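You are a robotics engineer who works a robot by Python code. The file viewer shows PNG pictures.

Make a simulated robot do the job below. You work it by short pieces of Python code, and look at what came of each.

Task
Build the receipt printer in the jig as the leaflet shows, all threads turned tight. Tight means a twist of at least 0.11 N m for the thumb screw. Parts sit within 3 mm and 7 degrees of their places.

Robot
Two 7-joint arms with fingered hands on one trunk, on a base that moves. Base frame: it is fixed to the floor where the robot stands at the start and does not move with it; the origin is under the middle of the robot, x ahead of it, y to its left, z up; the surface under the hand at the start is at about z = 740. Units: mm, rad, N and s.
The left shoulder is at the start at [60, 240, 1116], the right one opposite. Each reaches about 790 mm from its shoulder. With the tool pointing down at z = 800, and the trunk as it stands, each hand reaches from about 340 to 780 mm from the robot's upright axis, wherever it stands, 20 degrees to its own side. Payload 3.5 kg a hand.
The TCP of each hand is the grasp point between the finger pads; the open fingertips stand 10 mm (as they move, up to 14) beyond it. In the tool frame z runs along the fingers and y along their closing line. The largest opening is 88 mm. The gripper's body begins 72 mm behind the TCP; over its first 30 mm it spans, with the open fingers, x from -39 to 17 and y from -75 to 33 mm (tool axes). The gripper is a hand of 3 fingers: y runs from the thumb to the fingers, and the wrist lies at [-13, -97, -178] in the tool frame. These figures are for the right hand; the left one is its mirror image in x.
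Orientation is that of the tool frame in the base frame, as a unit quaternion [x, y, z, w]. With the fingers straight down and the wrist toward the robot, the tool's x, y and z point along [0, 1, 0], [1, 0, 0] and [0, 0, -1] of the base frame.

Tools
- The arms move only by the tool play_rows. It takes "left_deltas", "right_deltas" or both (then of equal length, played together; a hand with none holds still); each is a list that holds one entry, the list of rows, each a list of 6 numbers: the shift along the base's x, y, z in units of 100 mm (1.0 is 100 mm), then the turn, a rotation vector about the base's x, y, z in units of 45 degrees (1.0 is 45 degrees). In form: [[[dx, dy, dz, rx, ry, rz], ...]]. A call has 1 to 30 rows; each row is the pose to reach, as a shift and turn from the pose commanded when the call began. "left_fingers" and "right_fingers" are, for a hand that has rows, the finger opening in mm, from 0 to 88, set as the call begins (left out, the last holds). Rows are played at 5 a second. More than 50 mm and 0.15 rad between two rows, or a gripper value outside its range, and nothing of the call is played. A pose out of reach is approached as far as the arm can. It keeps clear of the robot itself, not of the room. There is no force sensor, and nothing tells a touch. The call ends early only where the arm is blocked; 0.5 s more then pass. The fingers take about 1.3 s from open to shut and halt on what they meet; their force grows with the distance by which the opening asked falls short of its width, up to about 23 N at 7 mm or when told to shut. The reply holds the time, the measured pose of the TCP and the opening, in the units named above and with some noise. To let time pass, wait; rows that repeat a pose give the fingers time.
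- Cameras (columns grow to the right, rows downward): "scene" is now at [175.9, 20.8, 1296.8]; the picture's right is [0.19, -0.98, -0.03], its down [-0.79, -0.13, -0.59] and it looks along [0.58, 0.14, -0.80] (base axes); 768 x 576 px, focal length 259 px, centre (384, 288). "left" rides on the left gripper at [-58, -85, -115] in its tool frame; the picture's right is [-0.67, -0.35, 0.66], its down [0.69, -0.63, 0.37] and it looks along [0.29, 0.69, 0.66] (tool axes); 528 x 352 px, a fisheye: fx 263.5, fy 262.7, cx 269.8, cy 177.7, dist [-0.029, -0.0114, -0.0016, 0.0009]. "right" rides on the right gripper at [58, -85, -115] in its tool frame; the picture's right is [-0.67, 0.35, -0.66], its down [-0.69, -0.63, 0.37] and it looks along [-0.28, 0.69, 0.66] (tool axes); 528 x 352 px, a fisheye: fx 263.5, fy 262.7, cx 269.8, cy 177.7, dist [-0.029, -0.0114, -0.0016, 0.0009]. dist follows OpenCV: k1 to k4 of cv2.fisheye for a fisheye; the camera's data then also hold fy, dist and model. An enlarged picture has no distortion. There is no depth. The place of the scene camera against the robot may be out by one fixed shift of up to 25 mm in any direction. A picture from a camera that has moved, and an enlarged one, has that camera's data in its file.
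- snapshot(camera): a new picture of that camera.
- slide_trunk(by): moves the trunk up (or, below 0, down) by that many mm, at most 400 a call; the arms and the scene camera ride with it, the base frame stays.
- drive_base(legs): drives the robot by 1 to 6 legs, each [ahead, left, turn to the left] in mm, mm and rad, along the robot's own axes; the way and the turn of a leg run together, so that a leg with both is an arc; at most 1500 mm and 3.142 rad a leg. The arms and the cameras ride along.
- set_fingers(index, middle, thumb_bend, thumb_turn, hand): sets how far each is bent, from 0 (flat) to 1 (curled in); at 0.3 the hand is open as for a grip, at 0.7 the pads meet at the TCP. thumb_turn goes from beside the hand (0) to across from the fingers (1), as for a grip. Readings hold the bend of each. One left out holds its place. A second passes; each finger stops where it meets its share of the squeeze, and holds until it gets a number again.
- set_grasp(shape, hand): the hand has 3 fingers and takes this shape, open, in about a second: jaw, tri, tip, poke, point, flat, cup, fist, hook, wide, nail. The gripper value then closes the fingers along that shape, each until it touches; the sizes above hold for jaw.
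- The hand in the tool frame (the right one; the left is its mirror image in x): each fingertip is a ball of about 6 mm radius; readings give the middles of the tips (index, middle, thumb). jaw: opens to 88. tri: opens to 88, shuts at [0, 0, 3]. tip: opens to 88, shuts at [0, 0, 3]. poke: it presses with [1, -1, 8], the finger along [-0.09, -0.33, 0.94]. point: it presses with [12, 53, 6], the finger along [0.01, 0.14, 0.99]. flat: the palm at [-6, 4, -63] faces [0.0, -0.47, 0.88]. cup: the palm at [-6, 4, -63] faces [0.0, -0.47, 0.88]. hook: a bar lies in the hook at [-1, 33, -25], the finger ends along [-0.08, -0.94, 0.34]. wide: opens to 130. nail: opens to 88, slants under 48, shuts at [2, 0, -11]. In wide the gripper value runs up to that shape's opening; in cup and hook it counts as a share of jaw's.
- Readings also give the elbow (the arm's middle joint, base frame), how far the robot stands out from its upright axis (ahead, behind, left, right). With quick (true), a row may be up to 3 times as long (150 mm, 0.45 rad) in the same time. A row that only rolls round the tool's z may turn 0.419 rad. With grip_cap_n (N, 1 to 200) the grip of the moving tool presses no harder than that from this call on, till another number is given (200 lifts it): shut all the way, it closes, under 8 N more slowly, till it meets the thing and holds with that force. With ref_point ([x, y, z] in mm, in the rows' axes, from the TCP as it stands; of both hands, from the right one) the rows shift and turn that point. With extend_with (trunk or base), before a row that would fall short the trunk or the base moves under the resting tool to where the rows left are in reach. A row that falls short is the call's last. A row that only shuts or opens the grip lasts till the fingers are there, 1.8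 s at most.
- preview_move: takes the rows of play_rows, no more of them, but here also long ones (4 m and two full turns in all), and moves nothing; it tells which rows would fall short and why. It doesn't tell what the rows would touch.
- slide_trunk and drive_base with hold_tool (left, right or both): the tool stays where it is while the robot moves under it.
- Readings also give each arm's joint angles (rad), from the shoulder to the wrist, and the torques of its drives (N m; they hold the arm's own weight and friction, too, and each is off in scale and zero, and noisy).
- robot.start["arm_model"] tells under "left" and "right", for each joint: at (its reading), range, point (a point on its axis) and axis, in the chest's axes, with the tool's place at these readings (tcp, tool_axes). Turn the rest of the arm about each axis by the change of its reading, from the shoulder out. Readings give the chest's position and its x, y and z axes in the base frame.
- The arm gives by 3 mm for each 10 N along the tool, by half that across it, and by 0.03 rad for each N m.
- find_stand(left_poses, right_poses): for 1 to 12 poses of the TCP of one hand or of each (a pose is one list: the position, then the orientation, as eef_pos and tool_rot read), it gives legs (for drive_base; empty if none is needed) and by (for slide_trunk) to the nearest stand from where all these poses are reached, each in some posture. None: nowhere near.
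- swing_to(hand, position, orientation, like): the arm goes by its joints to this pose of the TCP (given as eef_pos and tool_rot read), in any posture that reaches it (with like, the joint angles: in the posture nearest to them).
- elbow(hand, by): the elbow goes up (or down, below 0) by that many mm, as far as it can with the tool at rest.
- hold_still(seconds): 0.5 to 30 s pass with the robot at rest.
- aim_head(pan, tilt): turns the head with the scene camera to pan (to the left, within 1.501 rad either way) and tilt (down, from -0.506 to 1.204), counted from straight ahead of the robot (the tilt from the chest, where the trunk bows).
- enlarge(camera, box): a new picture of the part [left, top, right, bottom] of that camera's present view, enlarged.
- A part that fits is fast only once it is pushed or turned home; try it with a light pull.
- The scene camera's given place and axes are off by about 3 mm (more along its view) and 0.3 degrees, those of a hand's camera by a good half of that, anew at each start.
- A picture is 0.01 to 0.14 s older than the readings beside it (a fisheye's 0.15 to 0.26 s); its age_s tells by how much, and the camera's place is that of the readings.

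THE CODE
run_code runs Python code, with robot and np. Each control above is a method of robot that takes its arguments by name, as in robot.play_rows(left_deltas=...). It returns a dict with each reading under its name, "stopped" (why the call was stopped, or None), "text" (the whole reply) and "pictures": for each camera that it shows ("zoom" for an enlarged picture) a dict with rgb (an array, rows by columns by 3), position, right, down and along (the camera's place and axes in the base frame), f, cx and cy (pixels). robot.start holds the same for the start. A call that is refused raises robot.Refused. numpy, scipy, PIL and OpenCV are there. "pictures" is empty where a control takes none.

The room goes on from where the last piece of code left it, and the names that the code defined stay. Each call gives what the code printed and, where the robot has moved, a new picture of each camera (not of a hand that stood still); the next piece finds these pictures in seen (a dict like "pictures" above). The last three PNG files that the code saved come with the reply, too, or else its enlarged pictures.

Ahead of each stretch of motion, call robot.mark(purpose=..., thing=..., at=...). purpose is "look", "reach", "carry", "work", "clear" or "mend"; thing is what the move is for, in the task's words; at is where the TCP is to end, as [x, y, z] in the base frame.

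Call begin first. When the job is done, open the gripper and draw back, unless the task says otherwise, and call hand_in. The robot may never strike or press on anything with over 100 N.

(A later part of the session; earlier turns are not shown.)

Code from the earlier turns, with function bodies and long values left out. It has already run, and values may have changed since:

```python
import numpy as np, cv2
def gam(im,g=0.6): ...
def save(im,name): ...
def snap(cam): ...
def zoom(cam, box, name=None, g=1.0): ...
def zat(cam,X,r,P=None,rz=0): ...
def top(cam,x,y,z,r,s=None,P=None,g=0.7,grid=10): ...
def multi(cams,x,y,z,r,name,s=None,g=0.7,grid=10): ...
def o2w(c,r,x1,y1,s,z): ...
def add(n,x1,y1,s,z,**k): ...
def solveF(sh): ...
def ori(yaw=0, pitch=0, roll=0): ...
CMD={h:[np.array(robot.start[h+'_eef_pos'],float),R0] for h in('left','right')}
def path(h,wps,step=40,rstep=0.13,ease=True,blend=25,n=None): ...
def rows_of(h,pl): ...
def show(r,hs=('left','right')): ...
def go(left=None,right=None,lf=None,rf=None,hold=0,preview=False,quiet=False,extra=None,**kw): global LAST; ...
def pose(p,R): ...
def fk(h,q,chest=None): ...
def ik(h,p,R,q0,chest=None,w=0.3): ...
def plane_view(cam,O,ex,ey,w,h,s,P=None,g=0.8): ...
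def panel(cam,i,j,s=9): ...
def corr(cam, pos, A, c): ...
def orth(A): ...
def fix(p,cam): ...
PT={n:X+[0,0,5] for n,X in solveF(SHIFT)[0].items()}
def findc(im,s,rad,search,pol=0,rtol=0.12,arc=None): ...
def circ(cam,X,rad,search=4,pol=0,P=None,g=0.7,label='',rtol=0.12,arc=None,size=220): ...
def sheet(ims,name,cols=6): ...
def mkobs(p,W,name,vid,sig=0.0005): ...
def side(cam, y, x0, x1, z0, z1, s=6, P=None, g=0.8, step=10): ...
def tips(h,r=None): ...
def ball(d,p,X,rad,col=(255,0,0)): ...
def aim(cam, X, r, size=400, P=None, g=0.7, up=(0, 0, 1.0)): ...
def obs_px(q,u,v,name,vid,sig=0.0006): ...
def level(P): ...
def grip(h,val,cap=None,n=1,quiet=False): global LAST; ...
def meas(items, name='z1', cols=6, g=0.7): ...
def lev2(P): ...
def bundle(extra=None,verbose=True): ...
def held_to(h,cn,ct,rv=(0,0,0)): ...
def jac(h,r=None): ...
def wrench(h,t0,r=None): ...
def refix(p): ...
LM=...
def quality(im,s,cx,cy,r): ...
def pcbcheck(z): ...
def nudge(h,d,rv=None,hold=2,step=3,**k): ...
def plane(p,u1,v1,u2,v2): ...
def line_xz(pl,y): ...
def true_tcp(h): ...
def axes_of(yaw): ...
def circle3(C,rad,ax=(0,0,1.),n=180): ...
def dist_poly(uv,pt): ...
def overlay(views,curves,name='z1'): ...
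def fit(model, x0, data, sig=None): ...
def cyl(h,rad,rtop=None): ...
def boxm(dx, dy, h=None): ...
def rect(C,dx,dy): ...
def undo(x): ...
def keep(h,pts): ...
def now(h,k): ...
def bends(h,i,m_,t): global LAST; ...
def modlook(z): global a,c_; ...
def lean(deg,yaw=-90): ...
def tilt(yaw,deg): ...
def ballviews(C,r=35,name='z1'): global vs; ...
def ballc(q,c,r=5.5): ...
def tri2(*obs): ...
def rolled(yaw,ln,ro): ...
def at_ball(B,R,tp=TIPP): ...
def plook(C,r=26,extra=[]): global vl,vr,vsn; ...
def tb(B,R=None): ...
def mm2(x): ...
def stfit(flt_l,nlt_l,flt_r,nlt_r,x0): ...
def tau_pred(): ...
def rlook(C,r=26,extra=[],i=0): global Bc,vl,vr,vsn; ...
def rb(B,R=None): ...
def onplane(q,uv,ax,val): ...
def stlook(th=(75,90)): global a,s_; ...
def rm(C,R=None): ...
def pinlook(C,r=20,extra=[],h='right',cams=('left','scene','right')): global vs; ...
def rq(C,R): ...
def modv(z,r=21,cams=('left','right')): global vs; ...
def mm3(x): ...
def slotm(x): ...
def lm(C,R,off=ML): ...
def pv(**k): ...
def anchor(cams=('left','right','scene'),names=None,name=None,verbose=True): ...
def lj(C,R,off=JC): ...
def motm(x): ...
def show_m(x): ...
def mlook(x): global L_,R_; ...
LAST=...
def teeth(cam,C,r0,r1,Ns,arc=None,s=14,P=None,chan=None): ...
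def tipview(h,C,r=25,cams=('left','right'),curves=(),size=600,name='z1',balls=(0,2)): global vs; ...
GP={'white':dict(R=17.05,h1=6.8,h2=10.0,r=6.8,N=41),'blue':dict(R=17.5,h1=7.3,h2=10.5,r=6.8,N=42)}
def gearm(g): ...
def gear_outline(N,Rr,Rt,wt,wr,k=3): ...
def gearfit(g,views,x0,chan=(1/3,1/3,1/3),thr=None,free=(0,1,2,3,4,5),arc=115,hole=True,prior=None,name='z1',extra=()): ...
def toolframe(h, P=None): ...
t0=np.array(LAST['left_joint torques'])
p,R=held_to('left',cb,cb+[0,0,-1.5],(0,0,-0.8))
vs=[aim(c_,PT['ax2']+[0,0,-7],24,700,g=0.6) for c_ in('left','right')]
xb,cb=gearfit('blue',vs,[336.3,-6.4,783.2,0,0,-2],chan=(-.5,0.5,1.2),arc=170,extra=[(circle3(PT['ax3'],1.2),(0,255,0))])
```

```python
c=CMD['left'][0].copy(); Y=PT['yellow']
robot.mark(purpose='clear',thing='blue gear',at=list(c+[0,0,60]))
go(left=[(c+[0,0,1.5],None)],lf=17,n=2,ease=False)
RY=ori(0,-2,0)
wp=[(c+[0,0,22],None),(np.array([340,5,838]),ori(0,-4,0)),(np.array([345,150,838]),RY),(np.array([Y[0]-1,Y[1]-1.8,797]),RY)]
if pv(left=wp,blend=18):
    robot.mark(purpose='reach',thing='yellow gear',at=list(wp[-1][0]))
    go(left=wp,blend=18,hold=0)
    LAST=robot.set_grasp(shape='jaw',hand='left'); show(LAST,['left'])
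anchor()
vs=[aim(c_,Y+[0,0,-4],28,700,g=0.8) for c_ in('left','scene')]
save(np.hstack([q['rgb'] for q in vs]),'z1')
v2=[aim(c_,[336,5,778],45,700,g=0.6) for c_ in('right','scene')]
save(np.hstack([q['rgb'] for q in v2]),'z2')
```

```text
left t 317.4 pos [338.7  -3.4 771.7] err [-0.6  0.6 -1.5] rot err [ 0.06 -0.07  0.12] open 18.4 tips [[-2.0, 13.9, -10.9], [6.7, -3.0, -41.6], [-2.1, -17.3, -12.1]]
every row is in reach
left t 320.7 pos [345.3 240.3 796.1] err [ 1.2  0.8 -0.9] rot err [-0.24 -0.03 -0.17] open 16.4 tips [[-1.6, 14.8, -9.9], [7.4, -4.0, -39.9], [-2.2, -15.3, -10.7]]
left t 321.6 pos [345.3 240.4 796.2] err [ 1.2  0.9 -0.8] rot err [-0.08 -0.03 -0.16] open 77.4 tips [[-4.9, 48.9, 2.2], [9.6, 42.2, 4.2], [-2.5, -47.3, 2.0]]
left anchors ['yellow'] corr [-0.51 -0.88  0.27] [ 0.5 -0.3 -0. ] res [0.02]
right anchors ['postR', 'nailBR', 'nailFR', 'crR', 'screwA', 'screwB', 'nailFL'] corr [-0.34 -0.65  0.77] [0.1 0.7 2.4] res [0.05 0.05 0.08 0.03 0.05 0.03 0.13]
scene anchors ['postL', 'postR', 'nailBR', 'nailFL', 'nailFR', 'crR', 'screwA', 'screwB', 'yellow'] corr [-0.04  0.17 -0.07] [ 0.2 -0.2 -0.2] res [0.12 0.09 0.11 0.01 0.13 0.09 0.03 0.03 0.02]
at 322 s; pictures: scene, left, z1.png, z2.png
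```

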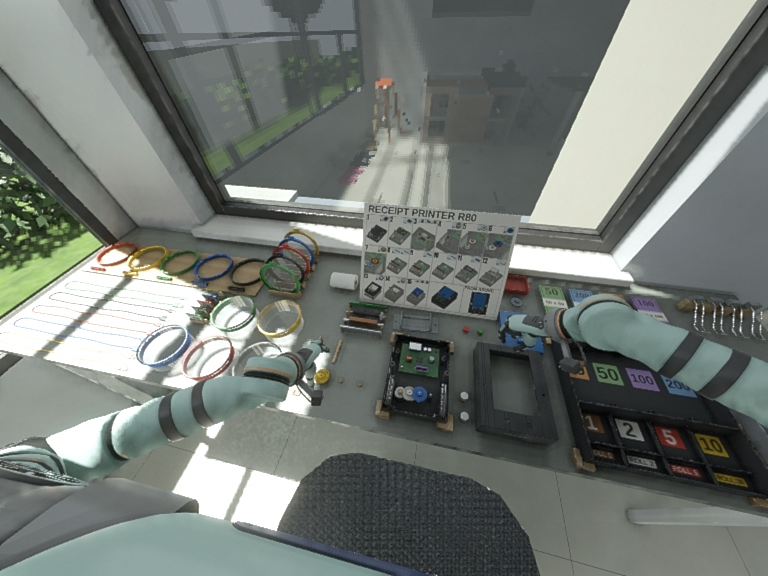

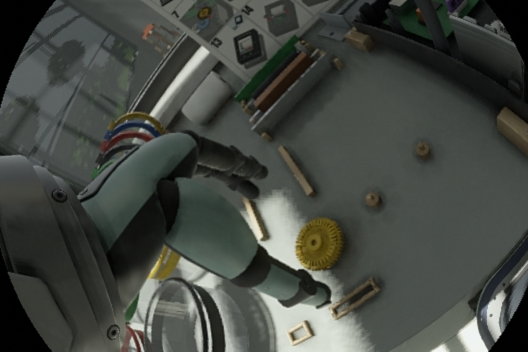

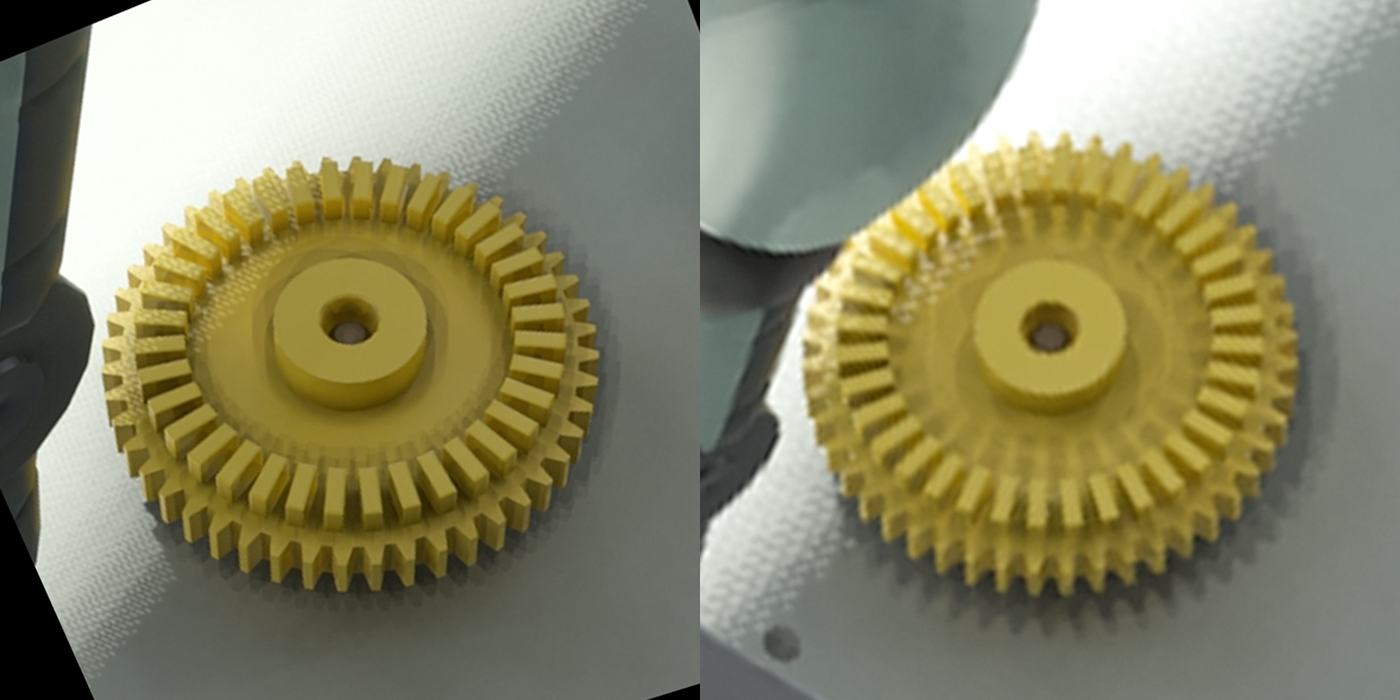

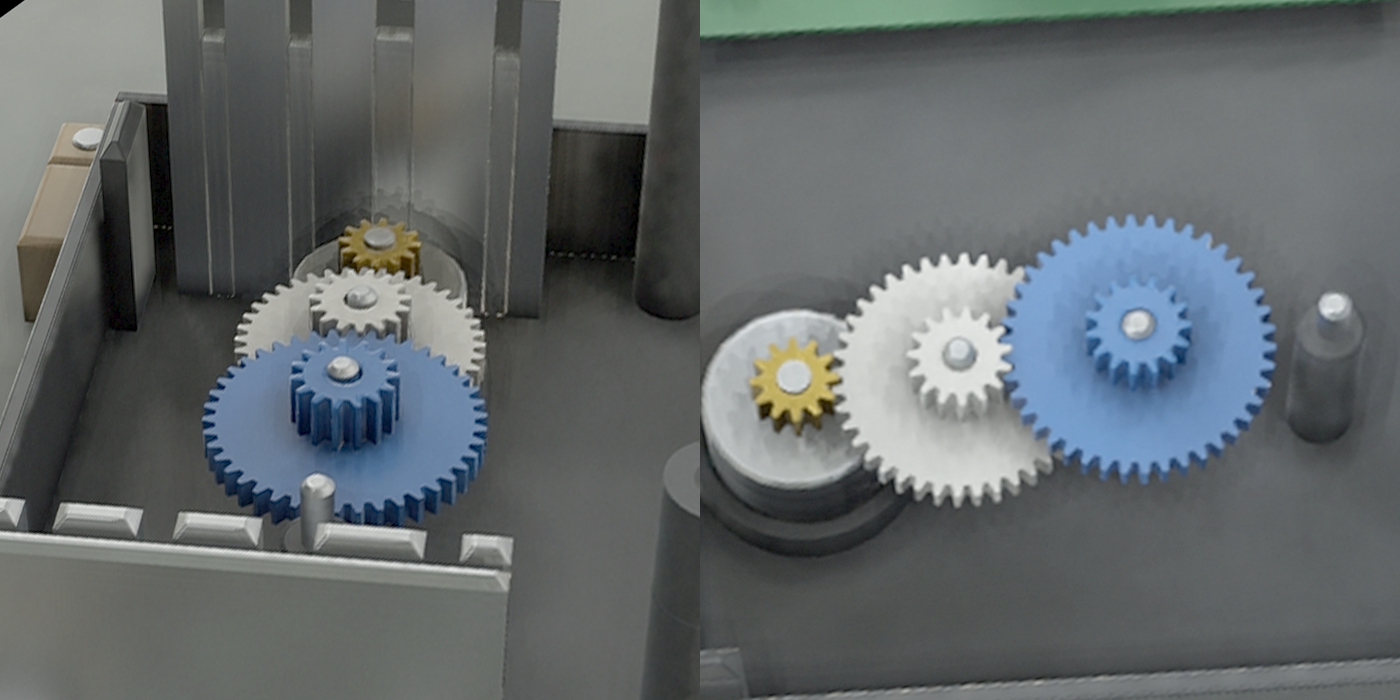

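```python
GP['yellow']=dict(R=19.8,h1=3.0,h2=7.0,r=6,N=47)
for N in (46,47,48):
    for h1 in (2.5,3.2):
        GP['yellow'].update(N=N,R=(N+2)*0.4035,h1=h1,h2=h1+4); print(N,h1,end=' '); xy_,cb=gearfit('yellow',vs,[*Y,0,0,0],chan=(.6,.6,0),arc=100,free=(0,1,2,5))
GP['yellow'].update(N=47,R=19.8,h1=3.0,h2=7.0);xy_,cb=gearfit('yellow',vs,[*Y,0,0,0],chan=(.6,.6,0),arc=100,free=(0,1,2,5))
for cam in('scene','right'):
    im,N,phb=teeth(cam,[336.1,-6.3,783.3],5.6,6.5,range(14,18),s=30)
```

```text
46 2.5 gear [343.79 240.63 754.74   0.     0.     1.41] score 158 of 252 bottom [343.79 240.63 748.24]
46 3.2 gear [344.4  240.45 755.06   0.     0.     0.07] score 238 of 360 bottom [344.4  240.45 747.86]
47 2.5 gear [345.22 241.41 754.97   0.     0.     1.48] score 144 of 242 bottom [345.22 241.41 748.47]
47 3.2 gear [344.59 240.94 754.97   0.     0.    -2.2 ] score 297 of 376 bottom [344.59 240.94 747.77]
48 2.5 gear [345.34 241.53 753.58   0.     0.     2.35] score 296 of 354 bottom [345.34 241.53 747.08]
48 3.2 gear [345.22 241.42 754.57   0.     0.     2.35] score 326 of 362 bottom [345.22 241.42 747.37]
gear [344.64 240.96 754.69   0.     0.    -2.23] score 295 of 377 bottom [344.64 240.96 747.69]
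scene N 14 amp 12.1 tooth at -9.58 deg (pitch 25.71)
right N 16 amp 10.5 tooth at 2.33 deg (pitch 22.50)
at 322 s; pictures: z1.png
```

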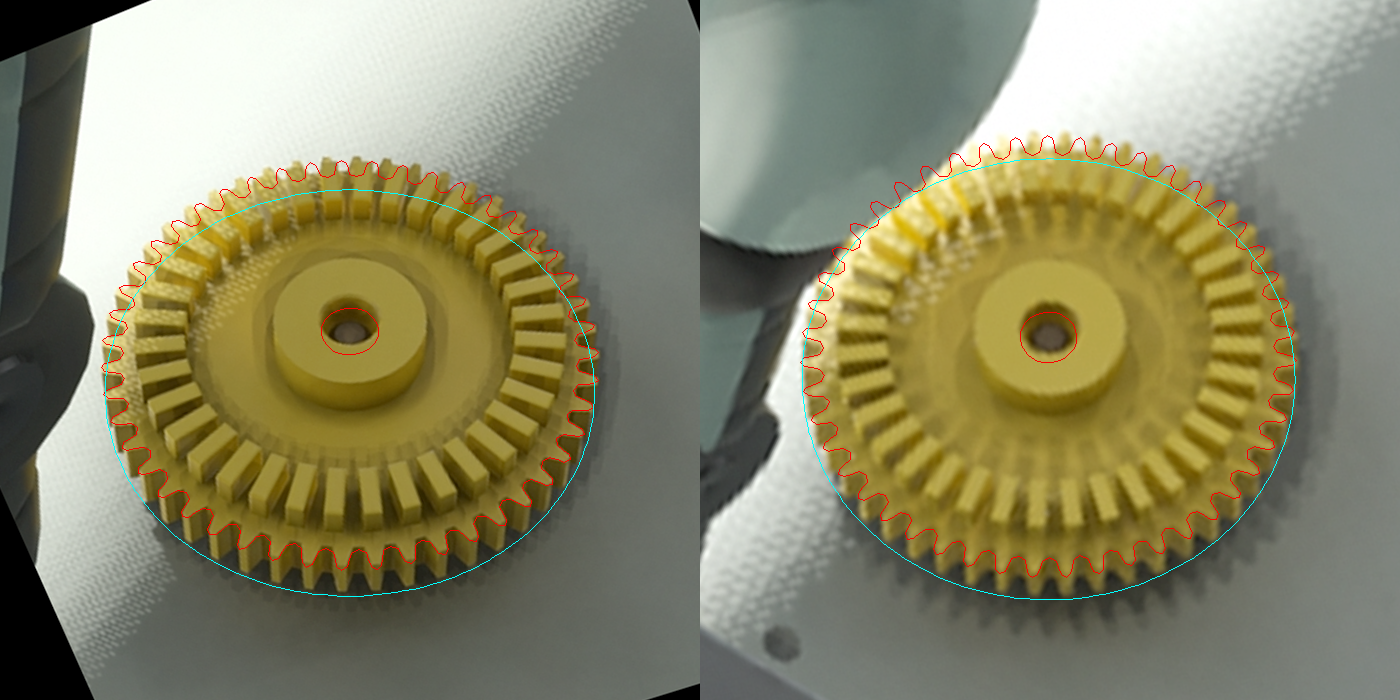

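```python
GP['yellow'].update(N=48,R=20.05,h1=3.9,h2=7.3);xy_,cb=gearfit('yellow',vs,[*Y,0,0,2],chan=(.6,.6,0),arc=100,free=(0,1,2,5),name='z2')
ims=[]
for cam in('scene','right'):
    for N in (14,15,16):
        im,N,phb=teeth(cam,[336.3,-6.38,783.3],5.5,6.3,[N],s=30)
    ims.append(im)
sheet([cv2.resize(i,(500,500)) for i in ims],'z1',4)
```

```text
gear [345.03 241.27 755.53   0.     0.     2.32] score 335 of 349 bottom [345.03 241.27 748.23]
scene N 14 amp 11.4 tooth at -10.02 deg (pitch 25.71)
scene N 15 amp 12.9 tooth at 2.38 deg (pitch 24.00)
scene N 16 amp 6.3 tooth at 1.45 deg (pitch 22.50)
right N 14 amp 7.4 tooth at 12.57 deg (pitch 25.71)
right N 15 amp 12.3 tooth at 3.26 deg (pitch 24.00)
right N 16 amp 8.1 tooth at 2.49 deg (pitch 22.50)
at 322 s; pictures: z2.png, z1.png
```

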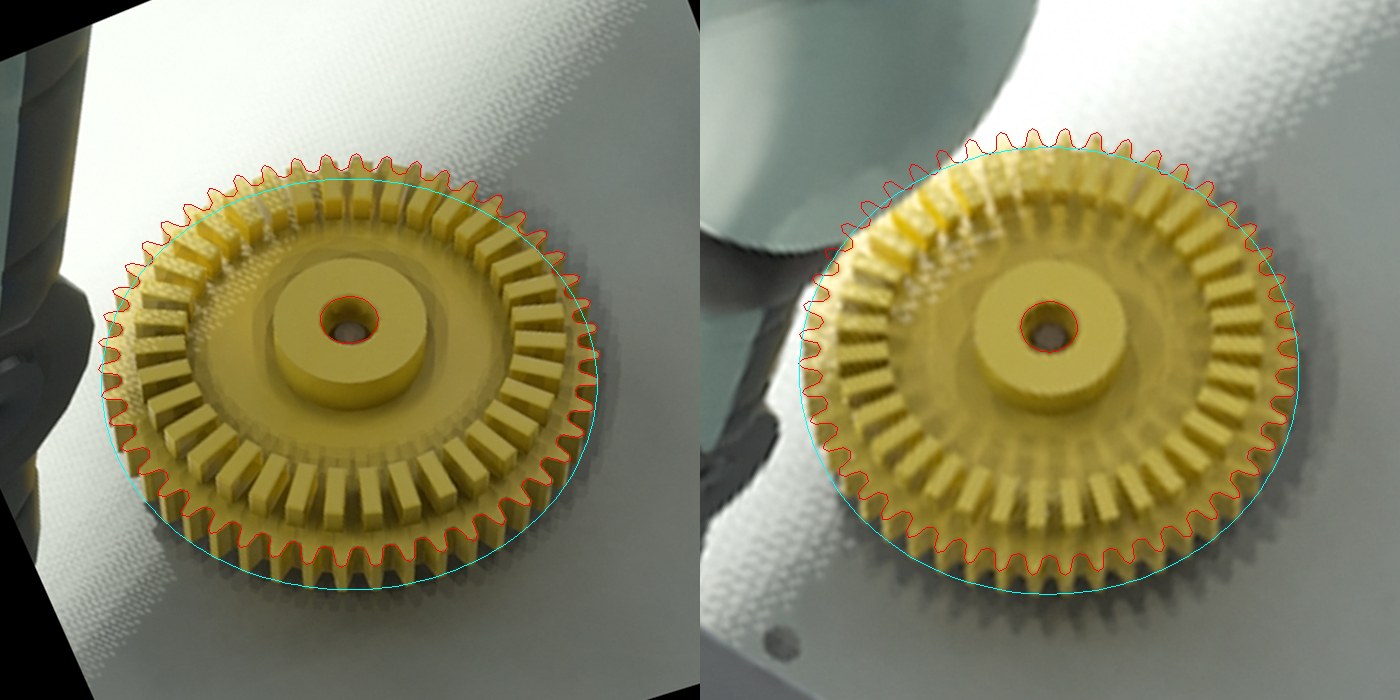

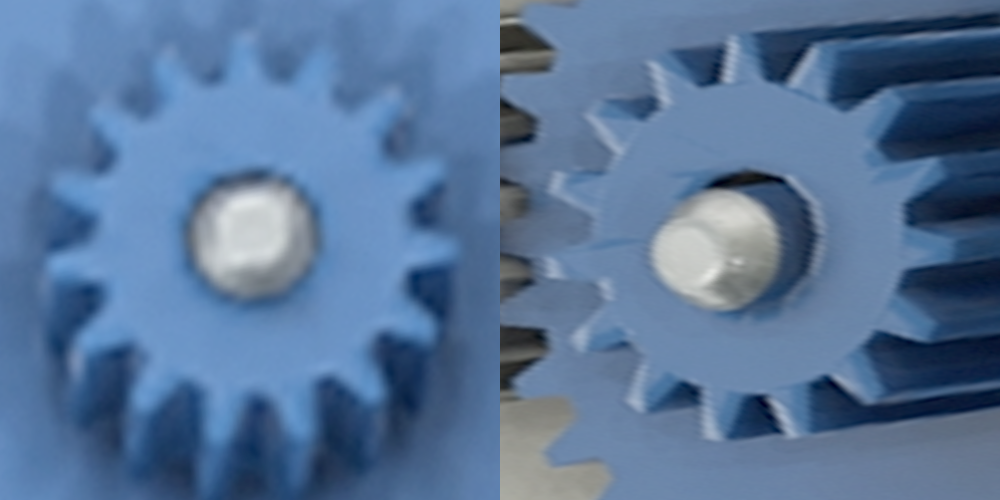

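```python
im,p=top('left',345,240,745,60,s=6,g=0.9); im2,p=top('scene',345,240,745,60,s=6,g=0.9); save(np.hstack([im,im2]),'z1')
```

```text
at 322 s; pictures: z1.png
```

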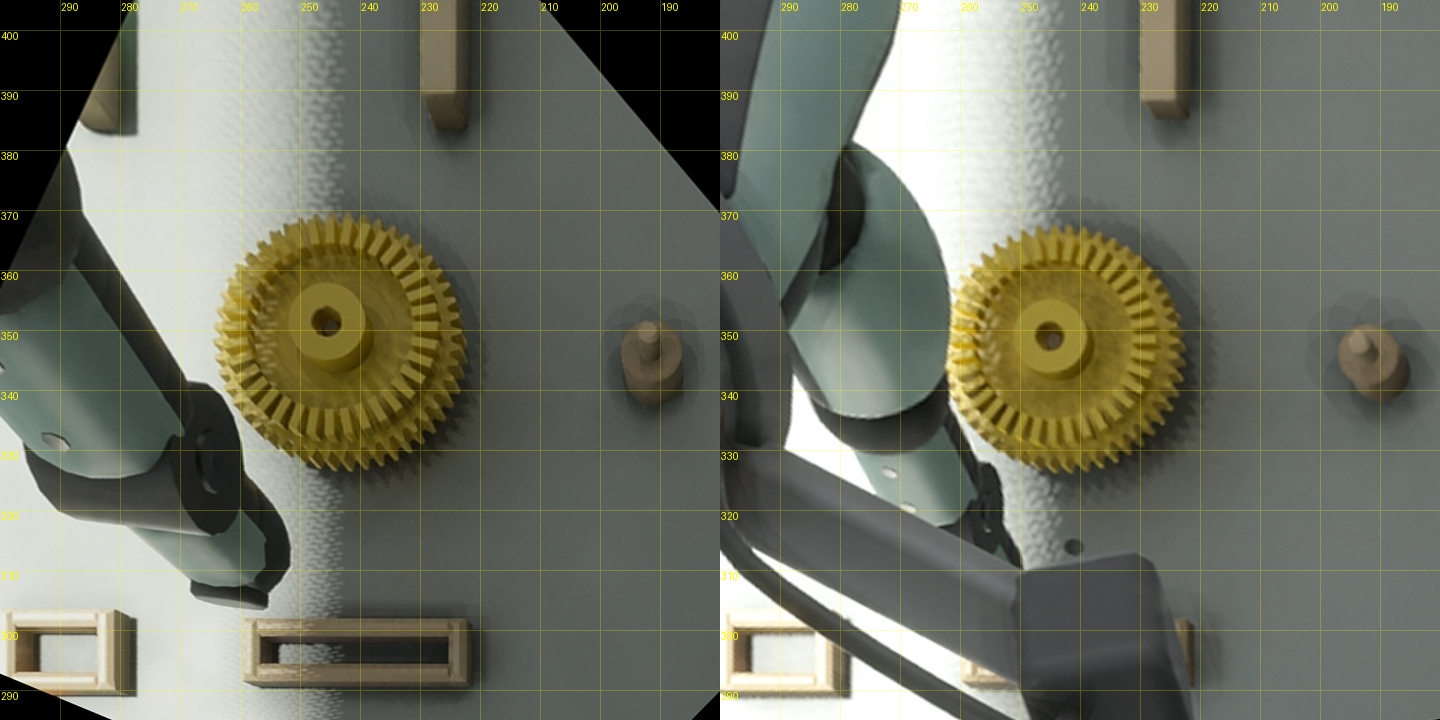

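```python
T=true_tcp('left'); print(T.round(1))
tg=CMD['left'][0]+np.array([Y[0]-0.5,Y[1]-2.0,753.0])-T; tg[:2]=(tg[:2]+np.array([Y[0]-0.5,Y[1]-2.0]))/2
robot.mark(purpose='reach',thing='yellow gear',at=list(tg))
t0=np.array(LAST['left_joint torques'])
go(left=[(tg,RY)],lf=48,step=9,hold=2); print(wrench('left',t0))
anchor(verbose=False)
tp=tipview('left',Y+[0,0,-5],40,cams=('left','scene'),balls=(0,1,2),size=700)
```

```text
[346.3 240.2 796.8]
left t 323.8 pos [342.4 239.  753. ] err [-1.2 -0.  -0.2] rot err [-0.08 -0.03 -0.16] open 49.1 tips [[-4.7, 30.3, 2.8], [9.7, 30.2, 3.6], [0.3, -31.0, 3.7]]
(array([-0.33,  2.23,  0.5 , -0.43, -0.1 , -0.33]), array([0.4, 0.1, 0.1]))
true tcp [343.7 239.  754.2] tips [[374.1, 234.2, 752.5], [374.1, 248.6, 751.7], [312.9, 239.4, 749.4]]
at 324 s; pictures: scene, left, z1.png
```

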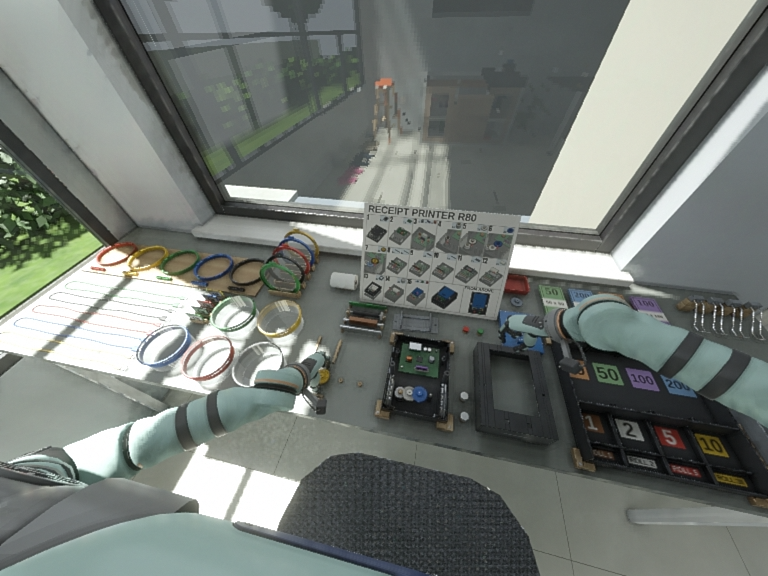

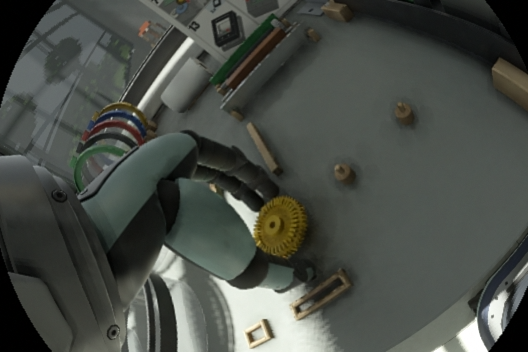

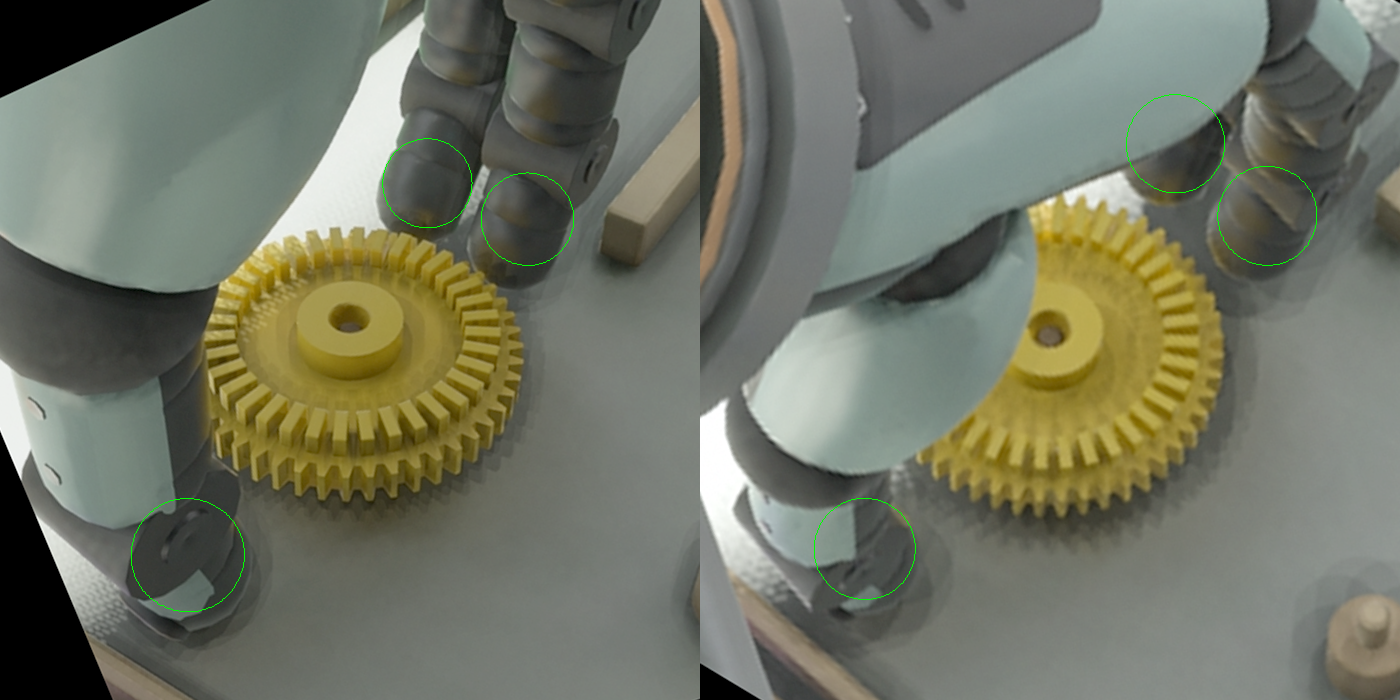

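```python
for lab,a,b,yy in(('index',(517,240),(557,232),234.2),('middle',(424,195),(470,160),248.6),('thumb',(192,568),(172,560),239.0)):
    X,e=tri2((vs[0],a),(vs[1],b)); print(lab,X.round(1),round(e,2),onplane(vs[0],a,1,yy).round(1))
```

```text
index [372.8 234.7 749.8] 0.07 [371.6 234.2 750.9]
middle [372.1 247.8 751.4] 0.1 [373.3 248.6 750.3]
thumb [312.7 238.5 748.2] 0.27 [312.8 239.  747.6]
at 324 s; pictures: none, as the robot has not moved
```

```python
p,R=held_to('left',[342.5,241,749.3],[344.1,241,749.7],(0,2,0))
go(left=[(p,R)],n=2,ease=False,hold=0)
grip('left',0,cap=4); print(wrench('left',t0))
anchor(verbose=False)
tp=tipview('left',Y+[0,0,-5],36,cams=('left','scene'),balls=(),size=700,name='z2')
xy_,cb=gearfit('yellow',vs,[*Y,0,0,2],chan=(.6,.6,-.3),arc=80)
```

```text
left t 324.5 pos [344.3 237.6 753.1] err [-1.  -1.4 -0.5] rot err [ 0.    0.16 -0.08] open 49.1 tips [[-4.7, 30.3, 2.8], [9.7, 30.2, 3.6], [-0.4, -30.2, 3.2]]
left t 325.8 pos [344.2 237.6 753. ] err [-1.1 -1.4 -0.6] rot err [-0.08  0.08 -0.08] open 28.5 tips [[-4.7, 20.6, 3.0], [8.5, 20.5, 3.9], [-0.4, -22.3, 3.1]]
(array([-1.8 ,  2.35,  3.02, -0.4 , -0.24, -0.2 ]), array([-0.6,  0.4,  2.7]))
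true tcp [345.  237.7 753.6] tips []
gear [344.5  241.04 756.19  -0.33   1.24  -2.33] score 172 of 274 bottom [344.34 241.   748.9 ]
at 326 s; pictures: scene, left, z2.png, z1.png
```

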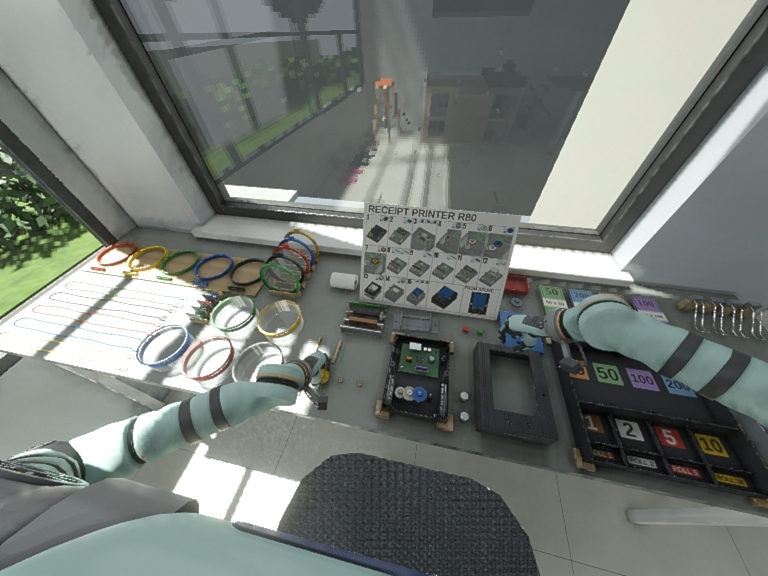

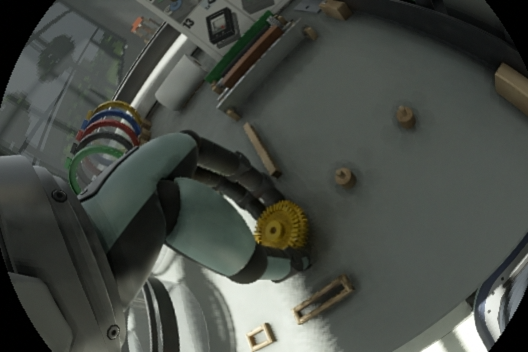

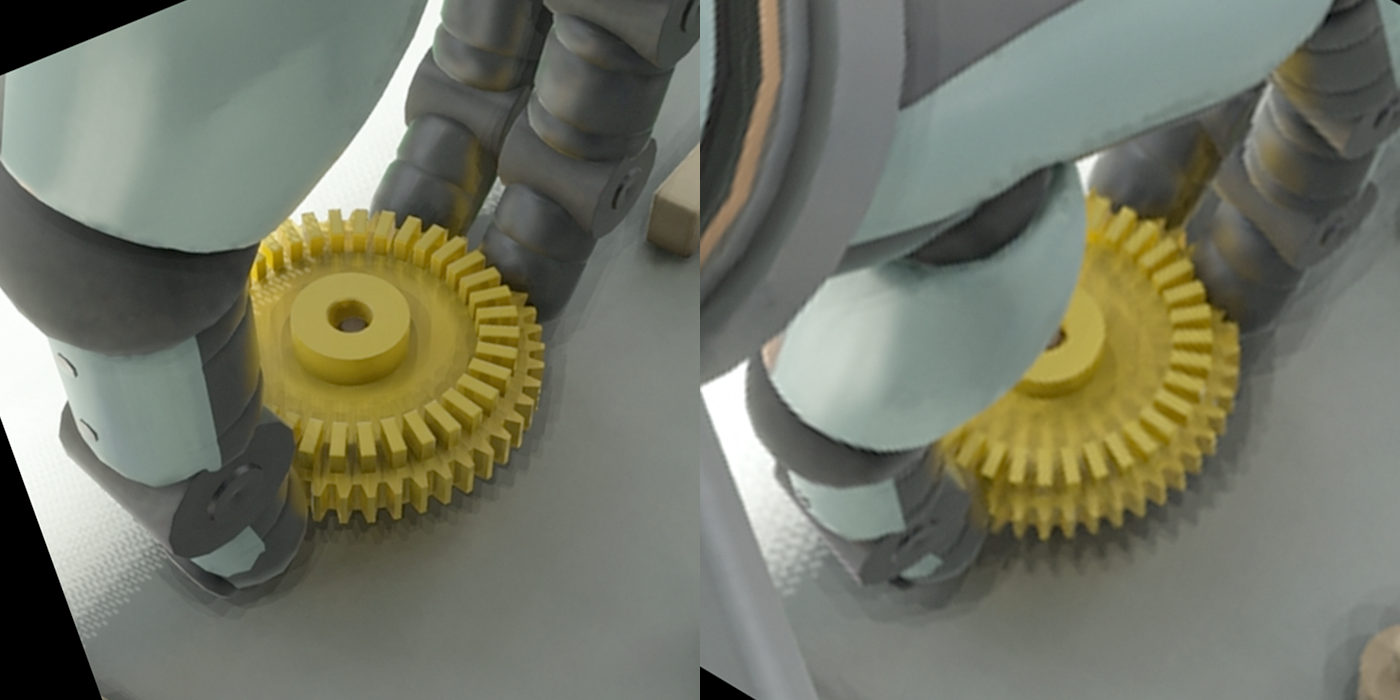

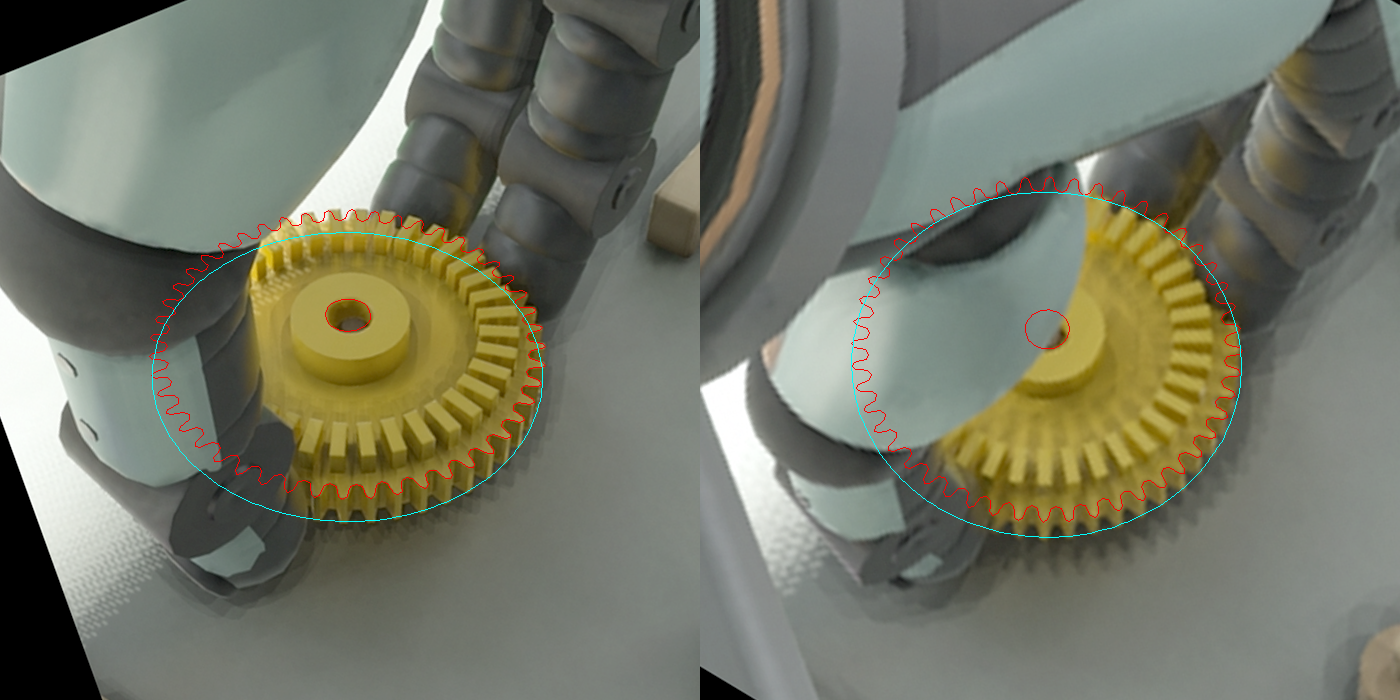

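```python
LM.pop('yellow',None)
c=CMD['left'][0].copy()
p,R=held_to('left',[345.0,241.2,755.5],PT['ax3']+[0,0,15],(0,0,0)); print(p.round(1))
robot.mark(purpose='carry',thing='yellow gear',at=list(p))
go(left=[(c+[0,0,16],None)],n=2,ease=False,quiet=True)
wp=[(c+[0,-10,88],None),(np.array([p[0],p[1]+25,842]),None),(p+[0,0,12],None),(p,None)]
if pv(left=wp,step=40,blend=16):
    go(left=wp,step=40,blend=16,hold=2)
anchor()
vs=[aim(c_,PT['ax3']+[0,0,8],28,700,g=0.7) for c_ in('left','right')]
save(np.hstack([q['rgb'] for q in vs]),'z1')
```

```text
[336.6 -33.6 800.8]
every row is in reach
left t 329.9 pos [338.3 -33.5 801.4] err [1.7 0.1 0.6] rot err [-0.08  0.08 -0.08] open 27.3 tips [[-5.0, 19.5, 2.8], [9.0, 20.4, 3.9], [-0.6, -22.2, 2.8]]
left anchors ['postL', 'postR', 'nailBR', 'nailFR', 'crR', 'screwA', 'screwB'] corr [ 0.83 -0.7  -1.87] [ 1.  -0.7 -0.9] res [0.14 0.08 0.61 0.15 0.21 0.06 0.09]
right anchors ['postR', 'nailBR', 'nailFR', 'crR', 'screwA', 'screwB'] corr [ 0.12 -0.2  -0.78] [-0.1  0.4  0.2] res [0.04 0.04 0.04 0.04 0.03 0.29]
scene anchors ['postL', 'postR', 'nailBR', 'crR', 'screwA', 'screwB'] corr [0.05 0.26 0.12] [ 0.1 -0.2 -0.4] res [0.1  0.08 0.1  0.08 0.05 0.1 ]
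at 330 s; pictures: scene, left, z1.png
```

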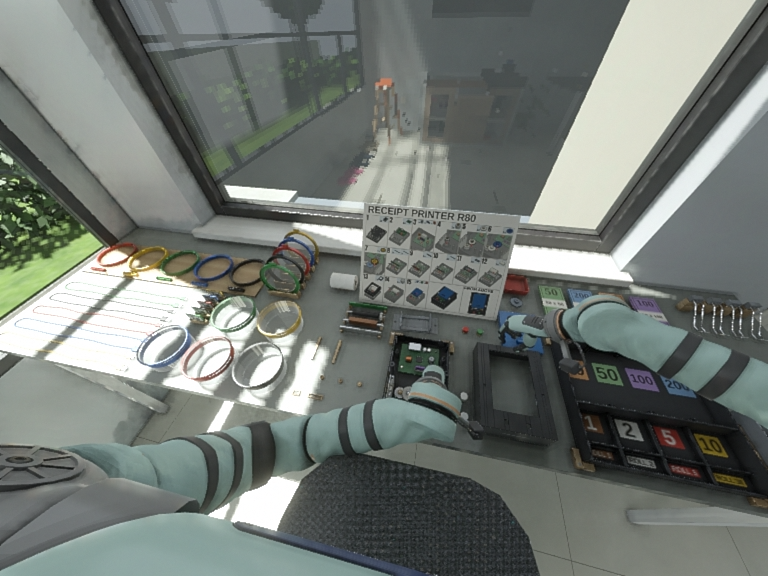

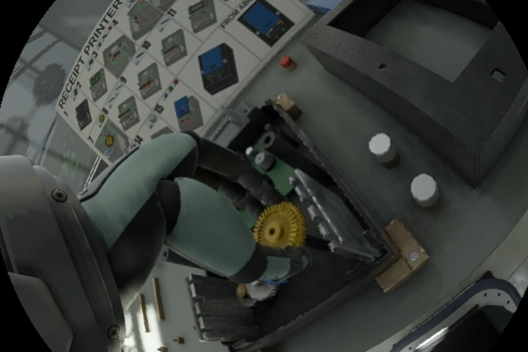

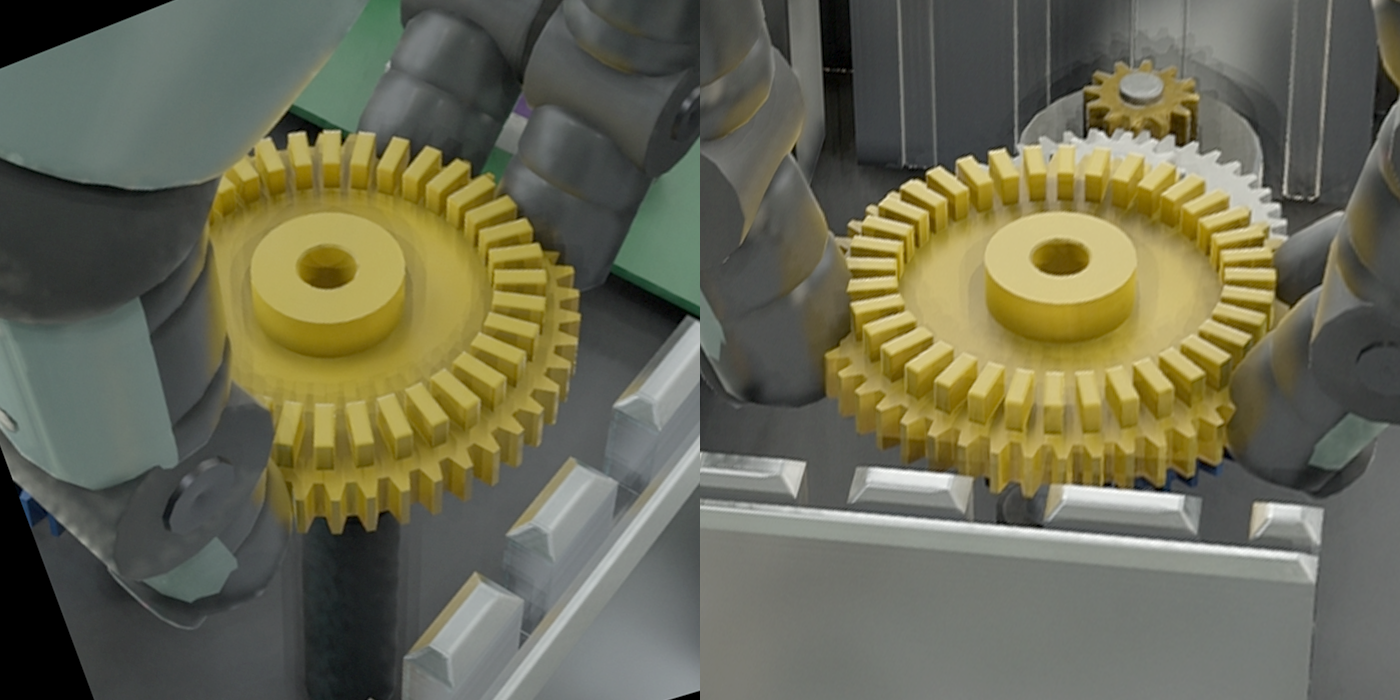

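```python
anchor(names=['postL','postR','nailFR','crR','screwA','screwB'],cams=('left',))
vs=[aim(c_,PT['ax3']+[0,0,8],28,700,g=0.7) for c_ in('left','right')]
Hc,e=tri2((vs[0],(327,266)),(vs[1],(360,257))); print(Hc.round(2),e)
xy_,cb=gearfit('yellow',vs,[*Hc,0,0,2],chan=(.6,.6,-.3),arc=70,extra=[(circle3(Hc,6),(0,0,255)),(circle3(Hc-[0,0,2.0],17),(0,0,255))])
```

```text
left anchors ['postL', 'postR', 'nailFR', 'crR', 'screwA', 'screwB'] corr [ 0.92 -0.81 -1.77] [ 0.1 -0.9 -0.2] res [0.12 0.05 0.13 0.12 0.04 0.08]
[336.81 -28.86 803.21] 0.07417653961460441
gear [336.78 -28.81 803.09  -1.23   0.53   0.49] score 210 of 210 bottom [336.72 -28.97 795.8 ]
at 330 s; pictures: z1.png
```

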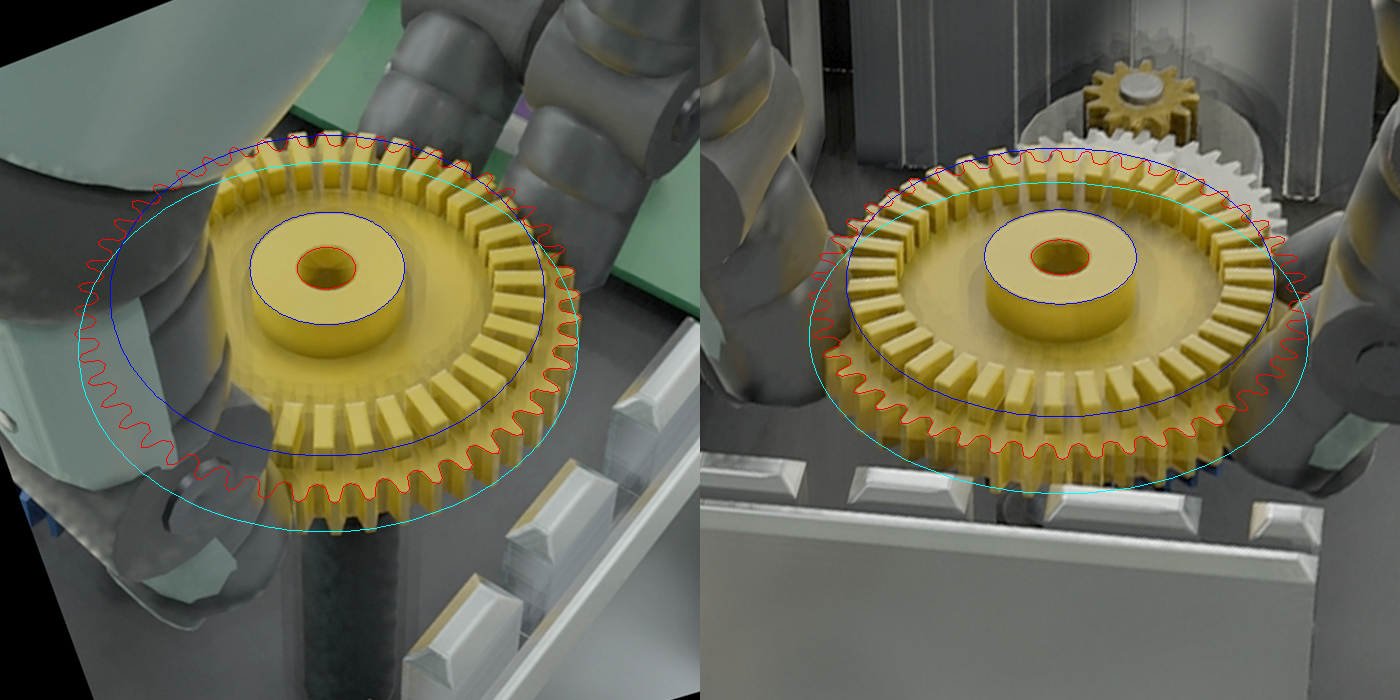

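```python
t0=np.array(LAST['left_joint torques']); GP['yellow']['h2']=7.7; cb[2]-=0.4
p,R=held_to('left',cb,PT['ax3']+[0.05,0.3,1.8],(1.2,-0.5,3.3))
go(left=[(p,R)],step=4,rstep=0.05,ease=False,hold=2)
anchor(verbose=False,names=['postL','postR','nailFR','crR','screwA','screwB'],cams=('left',)); anchor(cams=('right',),verbose=False)
vs=[aim(c_,PT['ax3']+[0,0,5],28,700,g=0.7) for c_ in('left','right')]
xy_,cb=gearfit('yellow',vs,[336.3,-31.3,797,0,0,3.8],chan=(.6,.6,-.3),arc=70)
```

```text
left t 330.8 pos [336.1 -34.3 795.5] err [-0.3  1.4  0.8] rot err [-0.07  0.01  0.1 ] open 27.3 tips [[-5.1, 18.2, 3.1], [9.0, 20.4, 3.9], [0.2, -22.4, 2.8]]
gear [334.48 -30.95 797.3    0.09  -0.33   3.67] score 137 of 215 bottom [334.52 -30.94 789.6 ]
at 331 s; pictures: scene, left, z1.png
```

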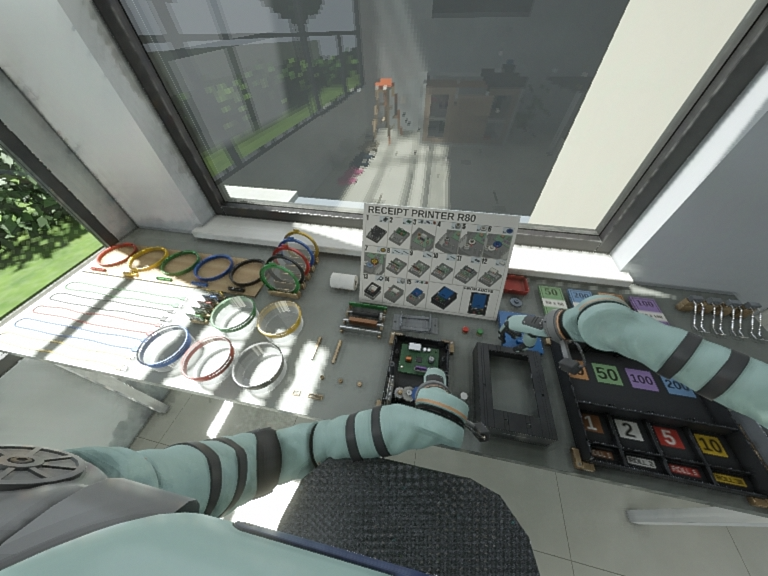

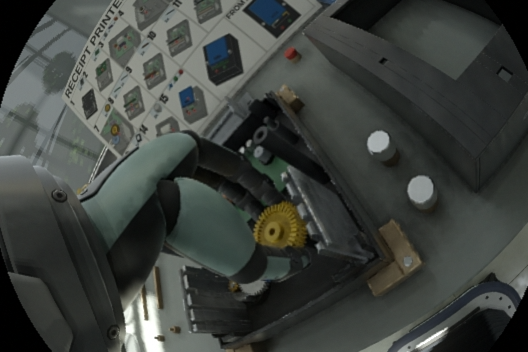

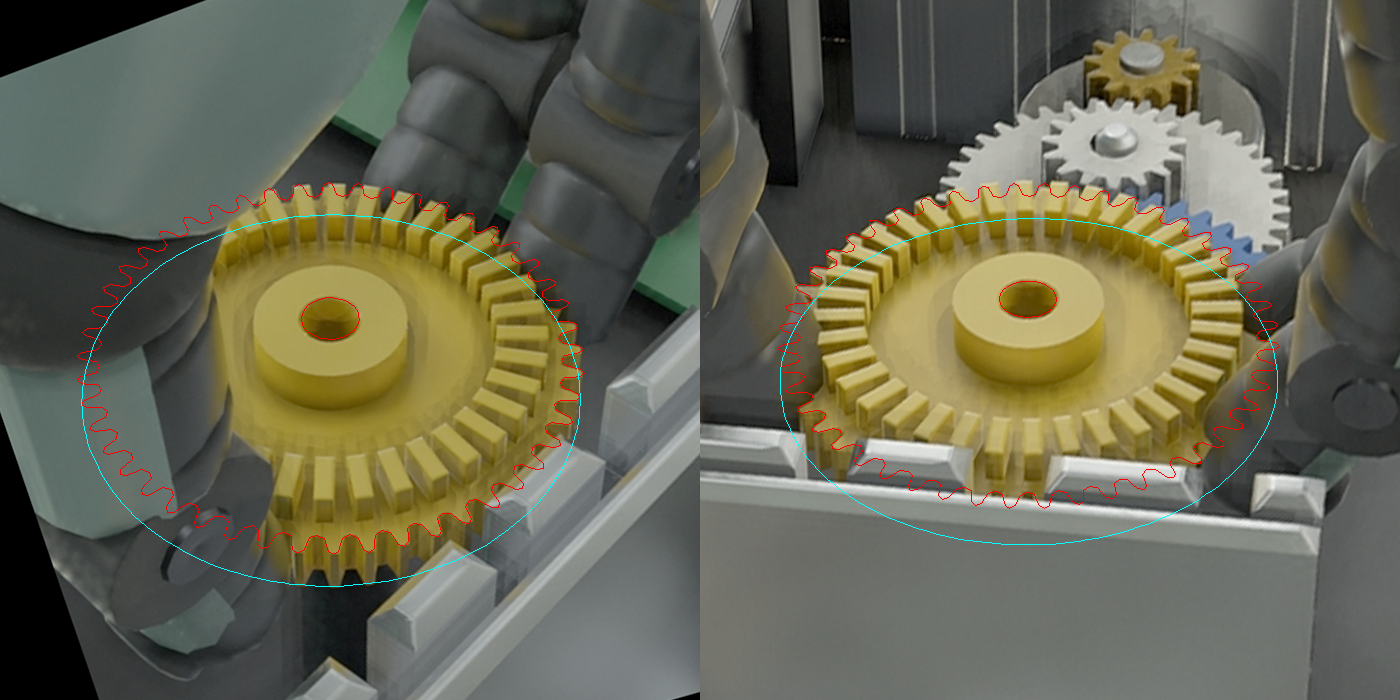

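```python
nudge('left',[1.5,-0.4,-1.0],hold=2)
def ylook(z):
    global vs,xy_,cb
    anchor(verbose=False,names=['postL','postR','nailFR','crR','screwA','screwB'],cams=('left',)); anchor(cams=('right',),verbose=False)
    vs=[aim(c_,[336.3,-31.4,z-4],28,700,g=0.7) for c_ in('left','right')]
    xy_,cb=gearfit('yellow',vs,[336.3,-31.3,z,0,0,3.8],chan=(.6,.6,-.3),arc=70)
ylook(796.3)
```

```text
left t 331.5 pos [337.6 -36.  794.8] err [-0.3  0.1  1.1] rot err [-0.23  0.01  0.1 ] open 27.3 tips [[-5.1, 18.2, 3.1], [9.0, 20.4, 3.9], [0.2, -22.4, 2.8]]
   torques [5.28, -3.94, 1.53, 4.94, -0.34, -0.2, 0.03]
gear [336.37 -31.35 796.7    1.74   0.09   3.71] score 108 of 200 bottom [336.36 -31.12 789.01]
at 332 s; pictures: scene, z1.png
```

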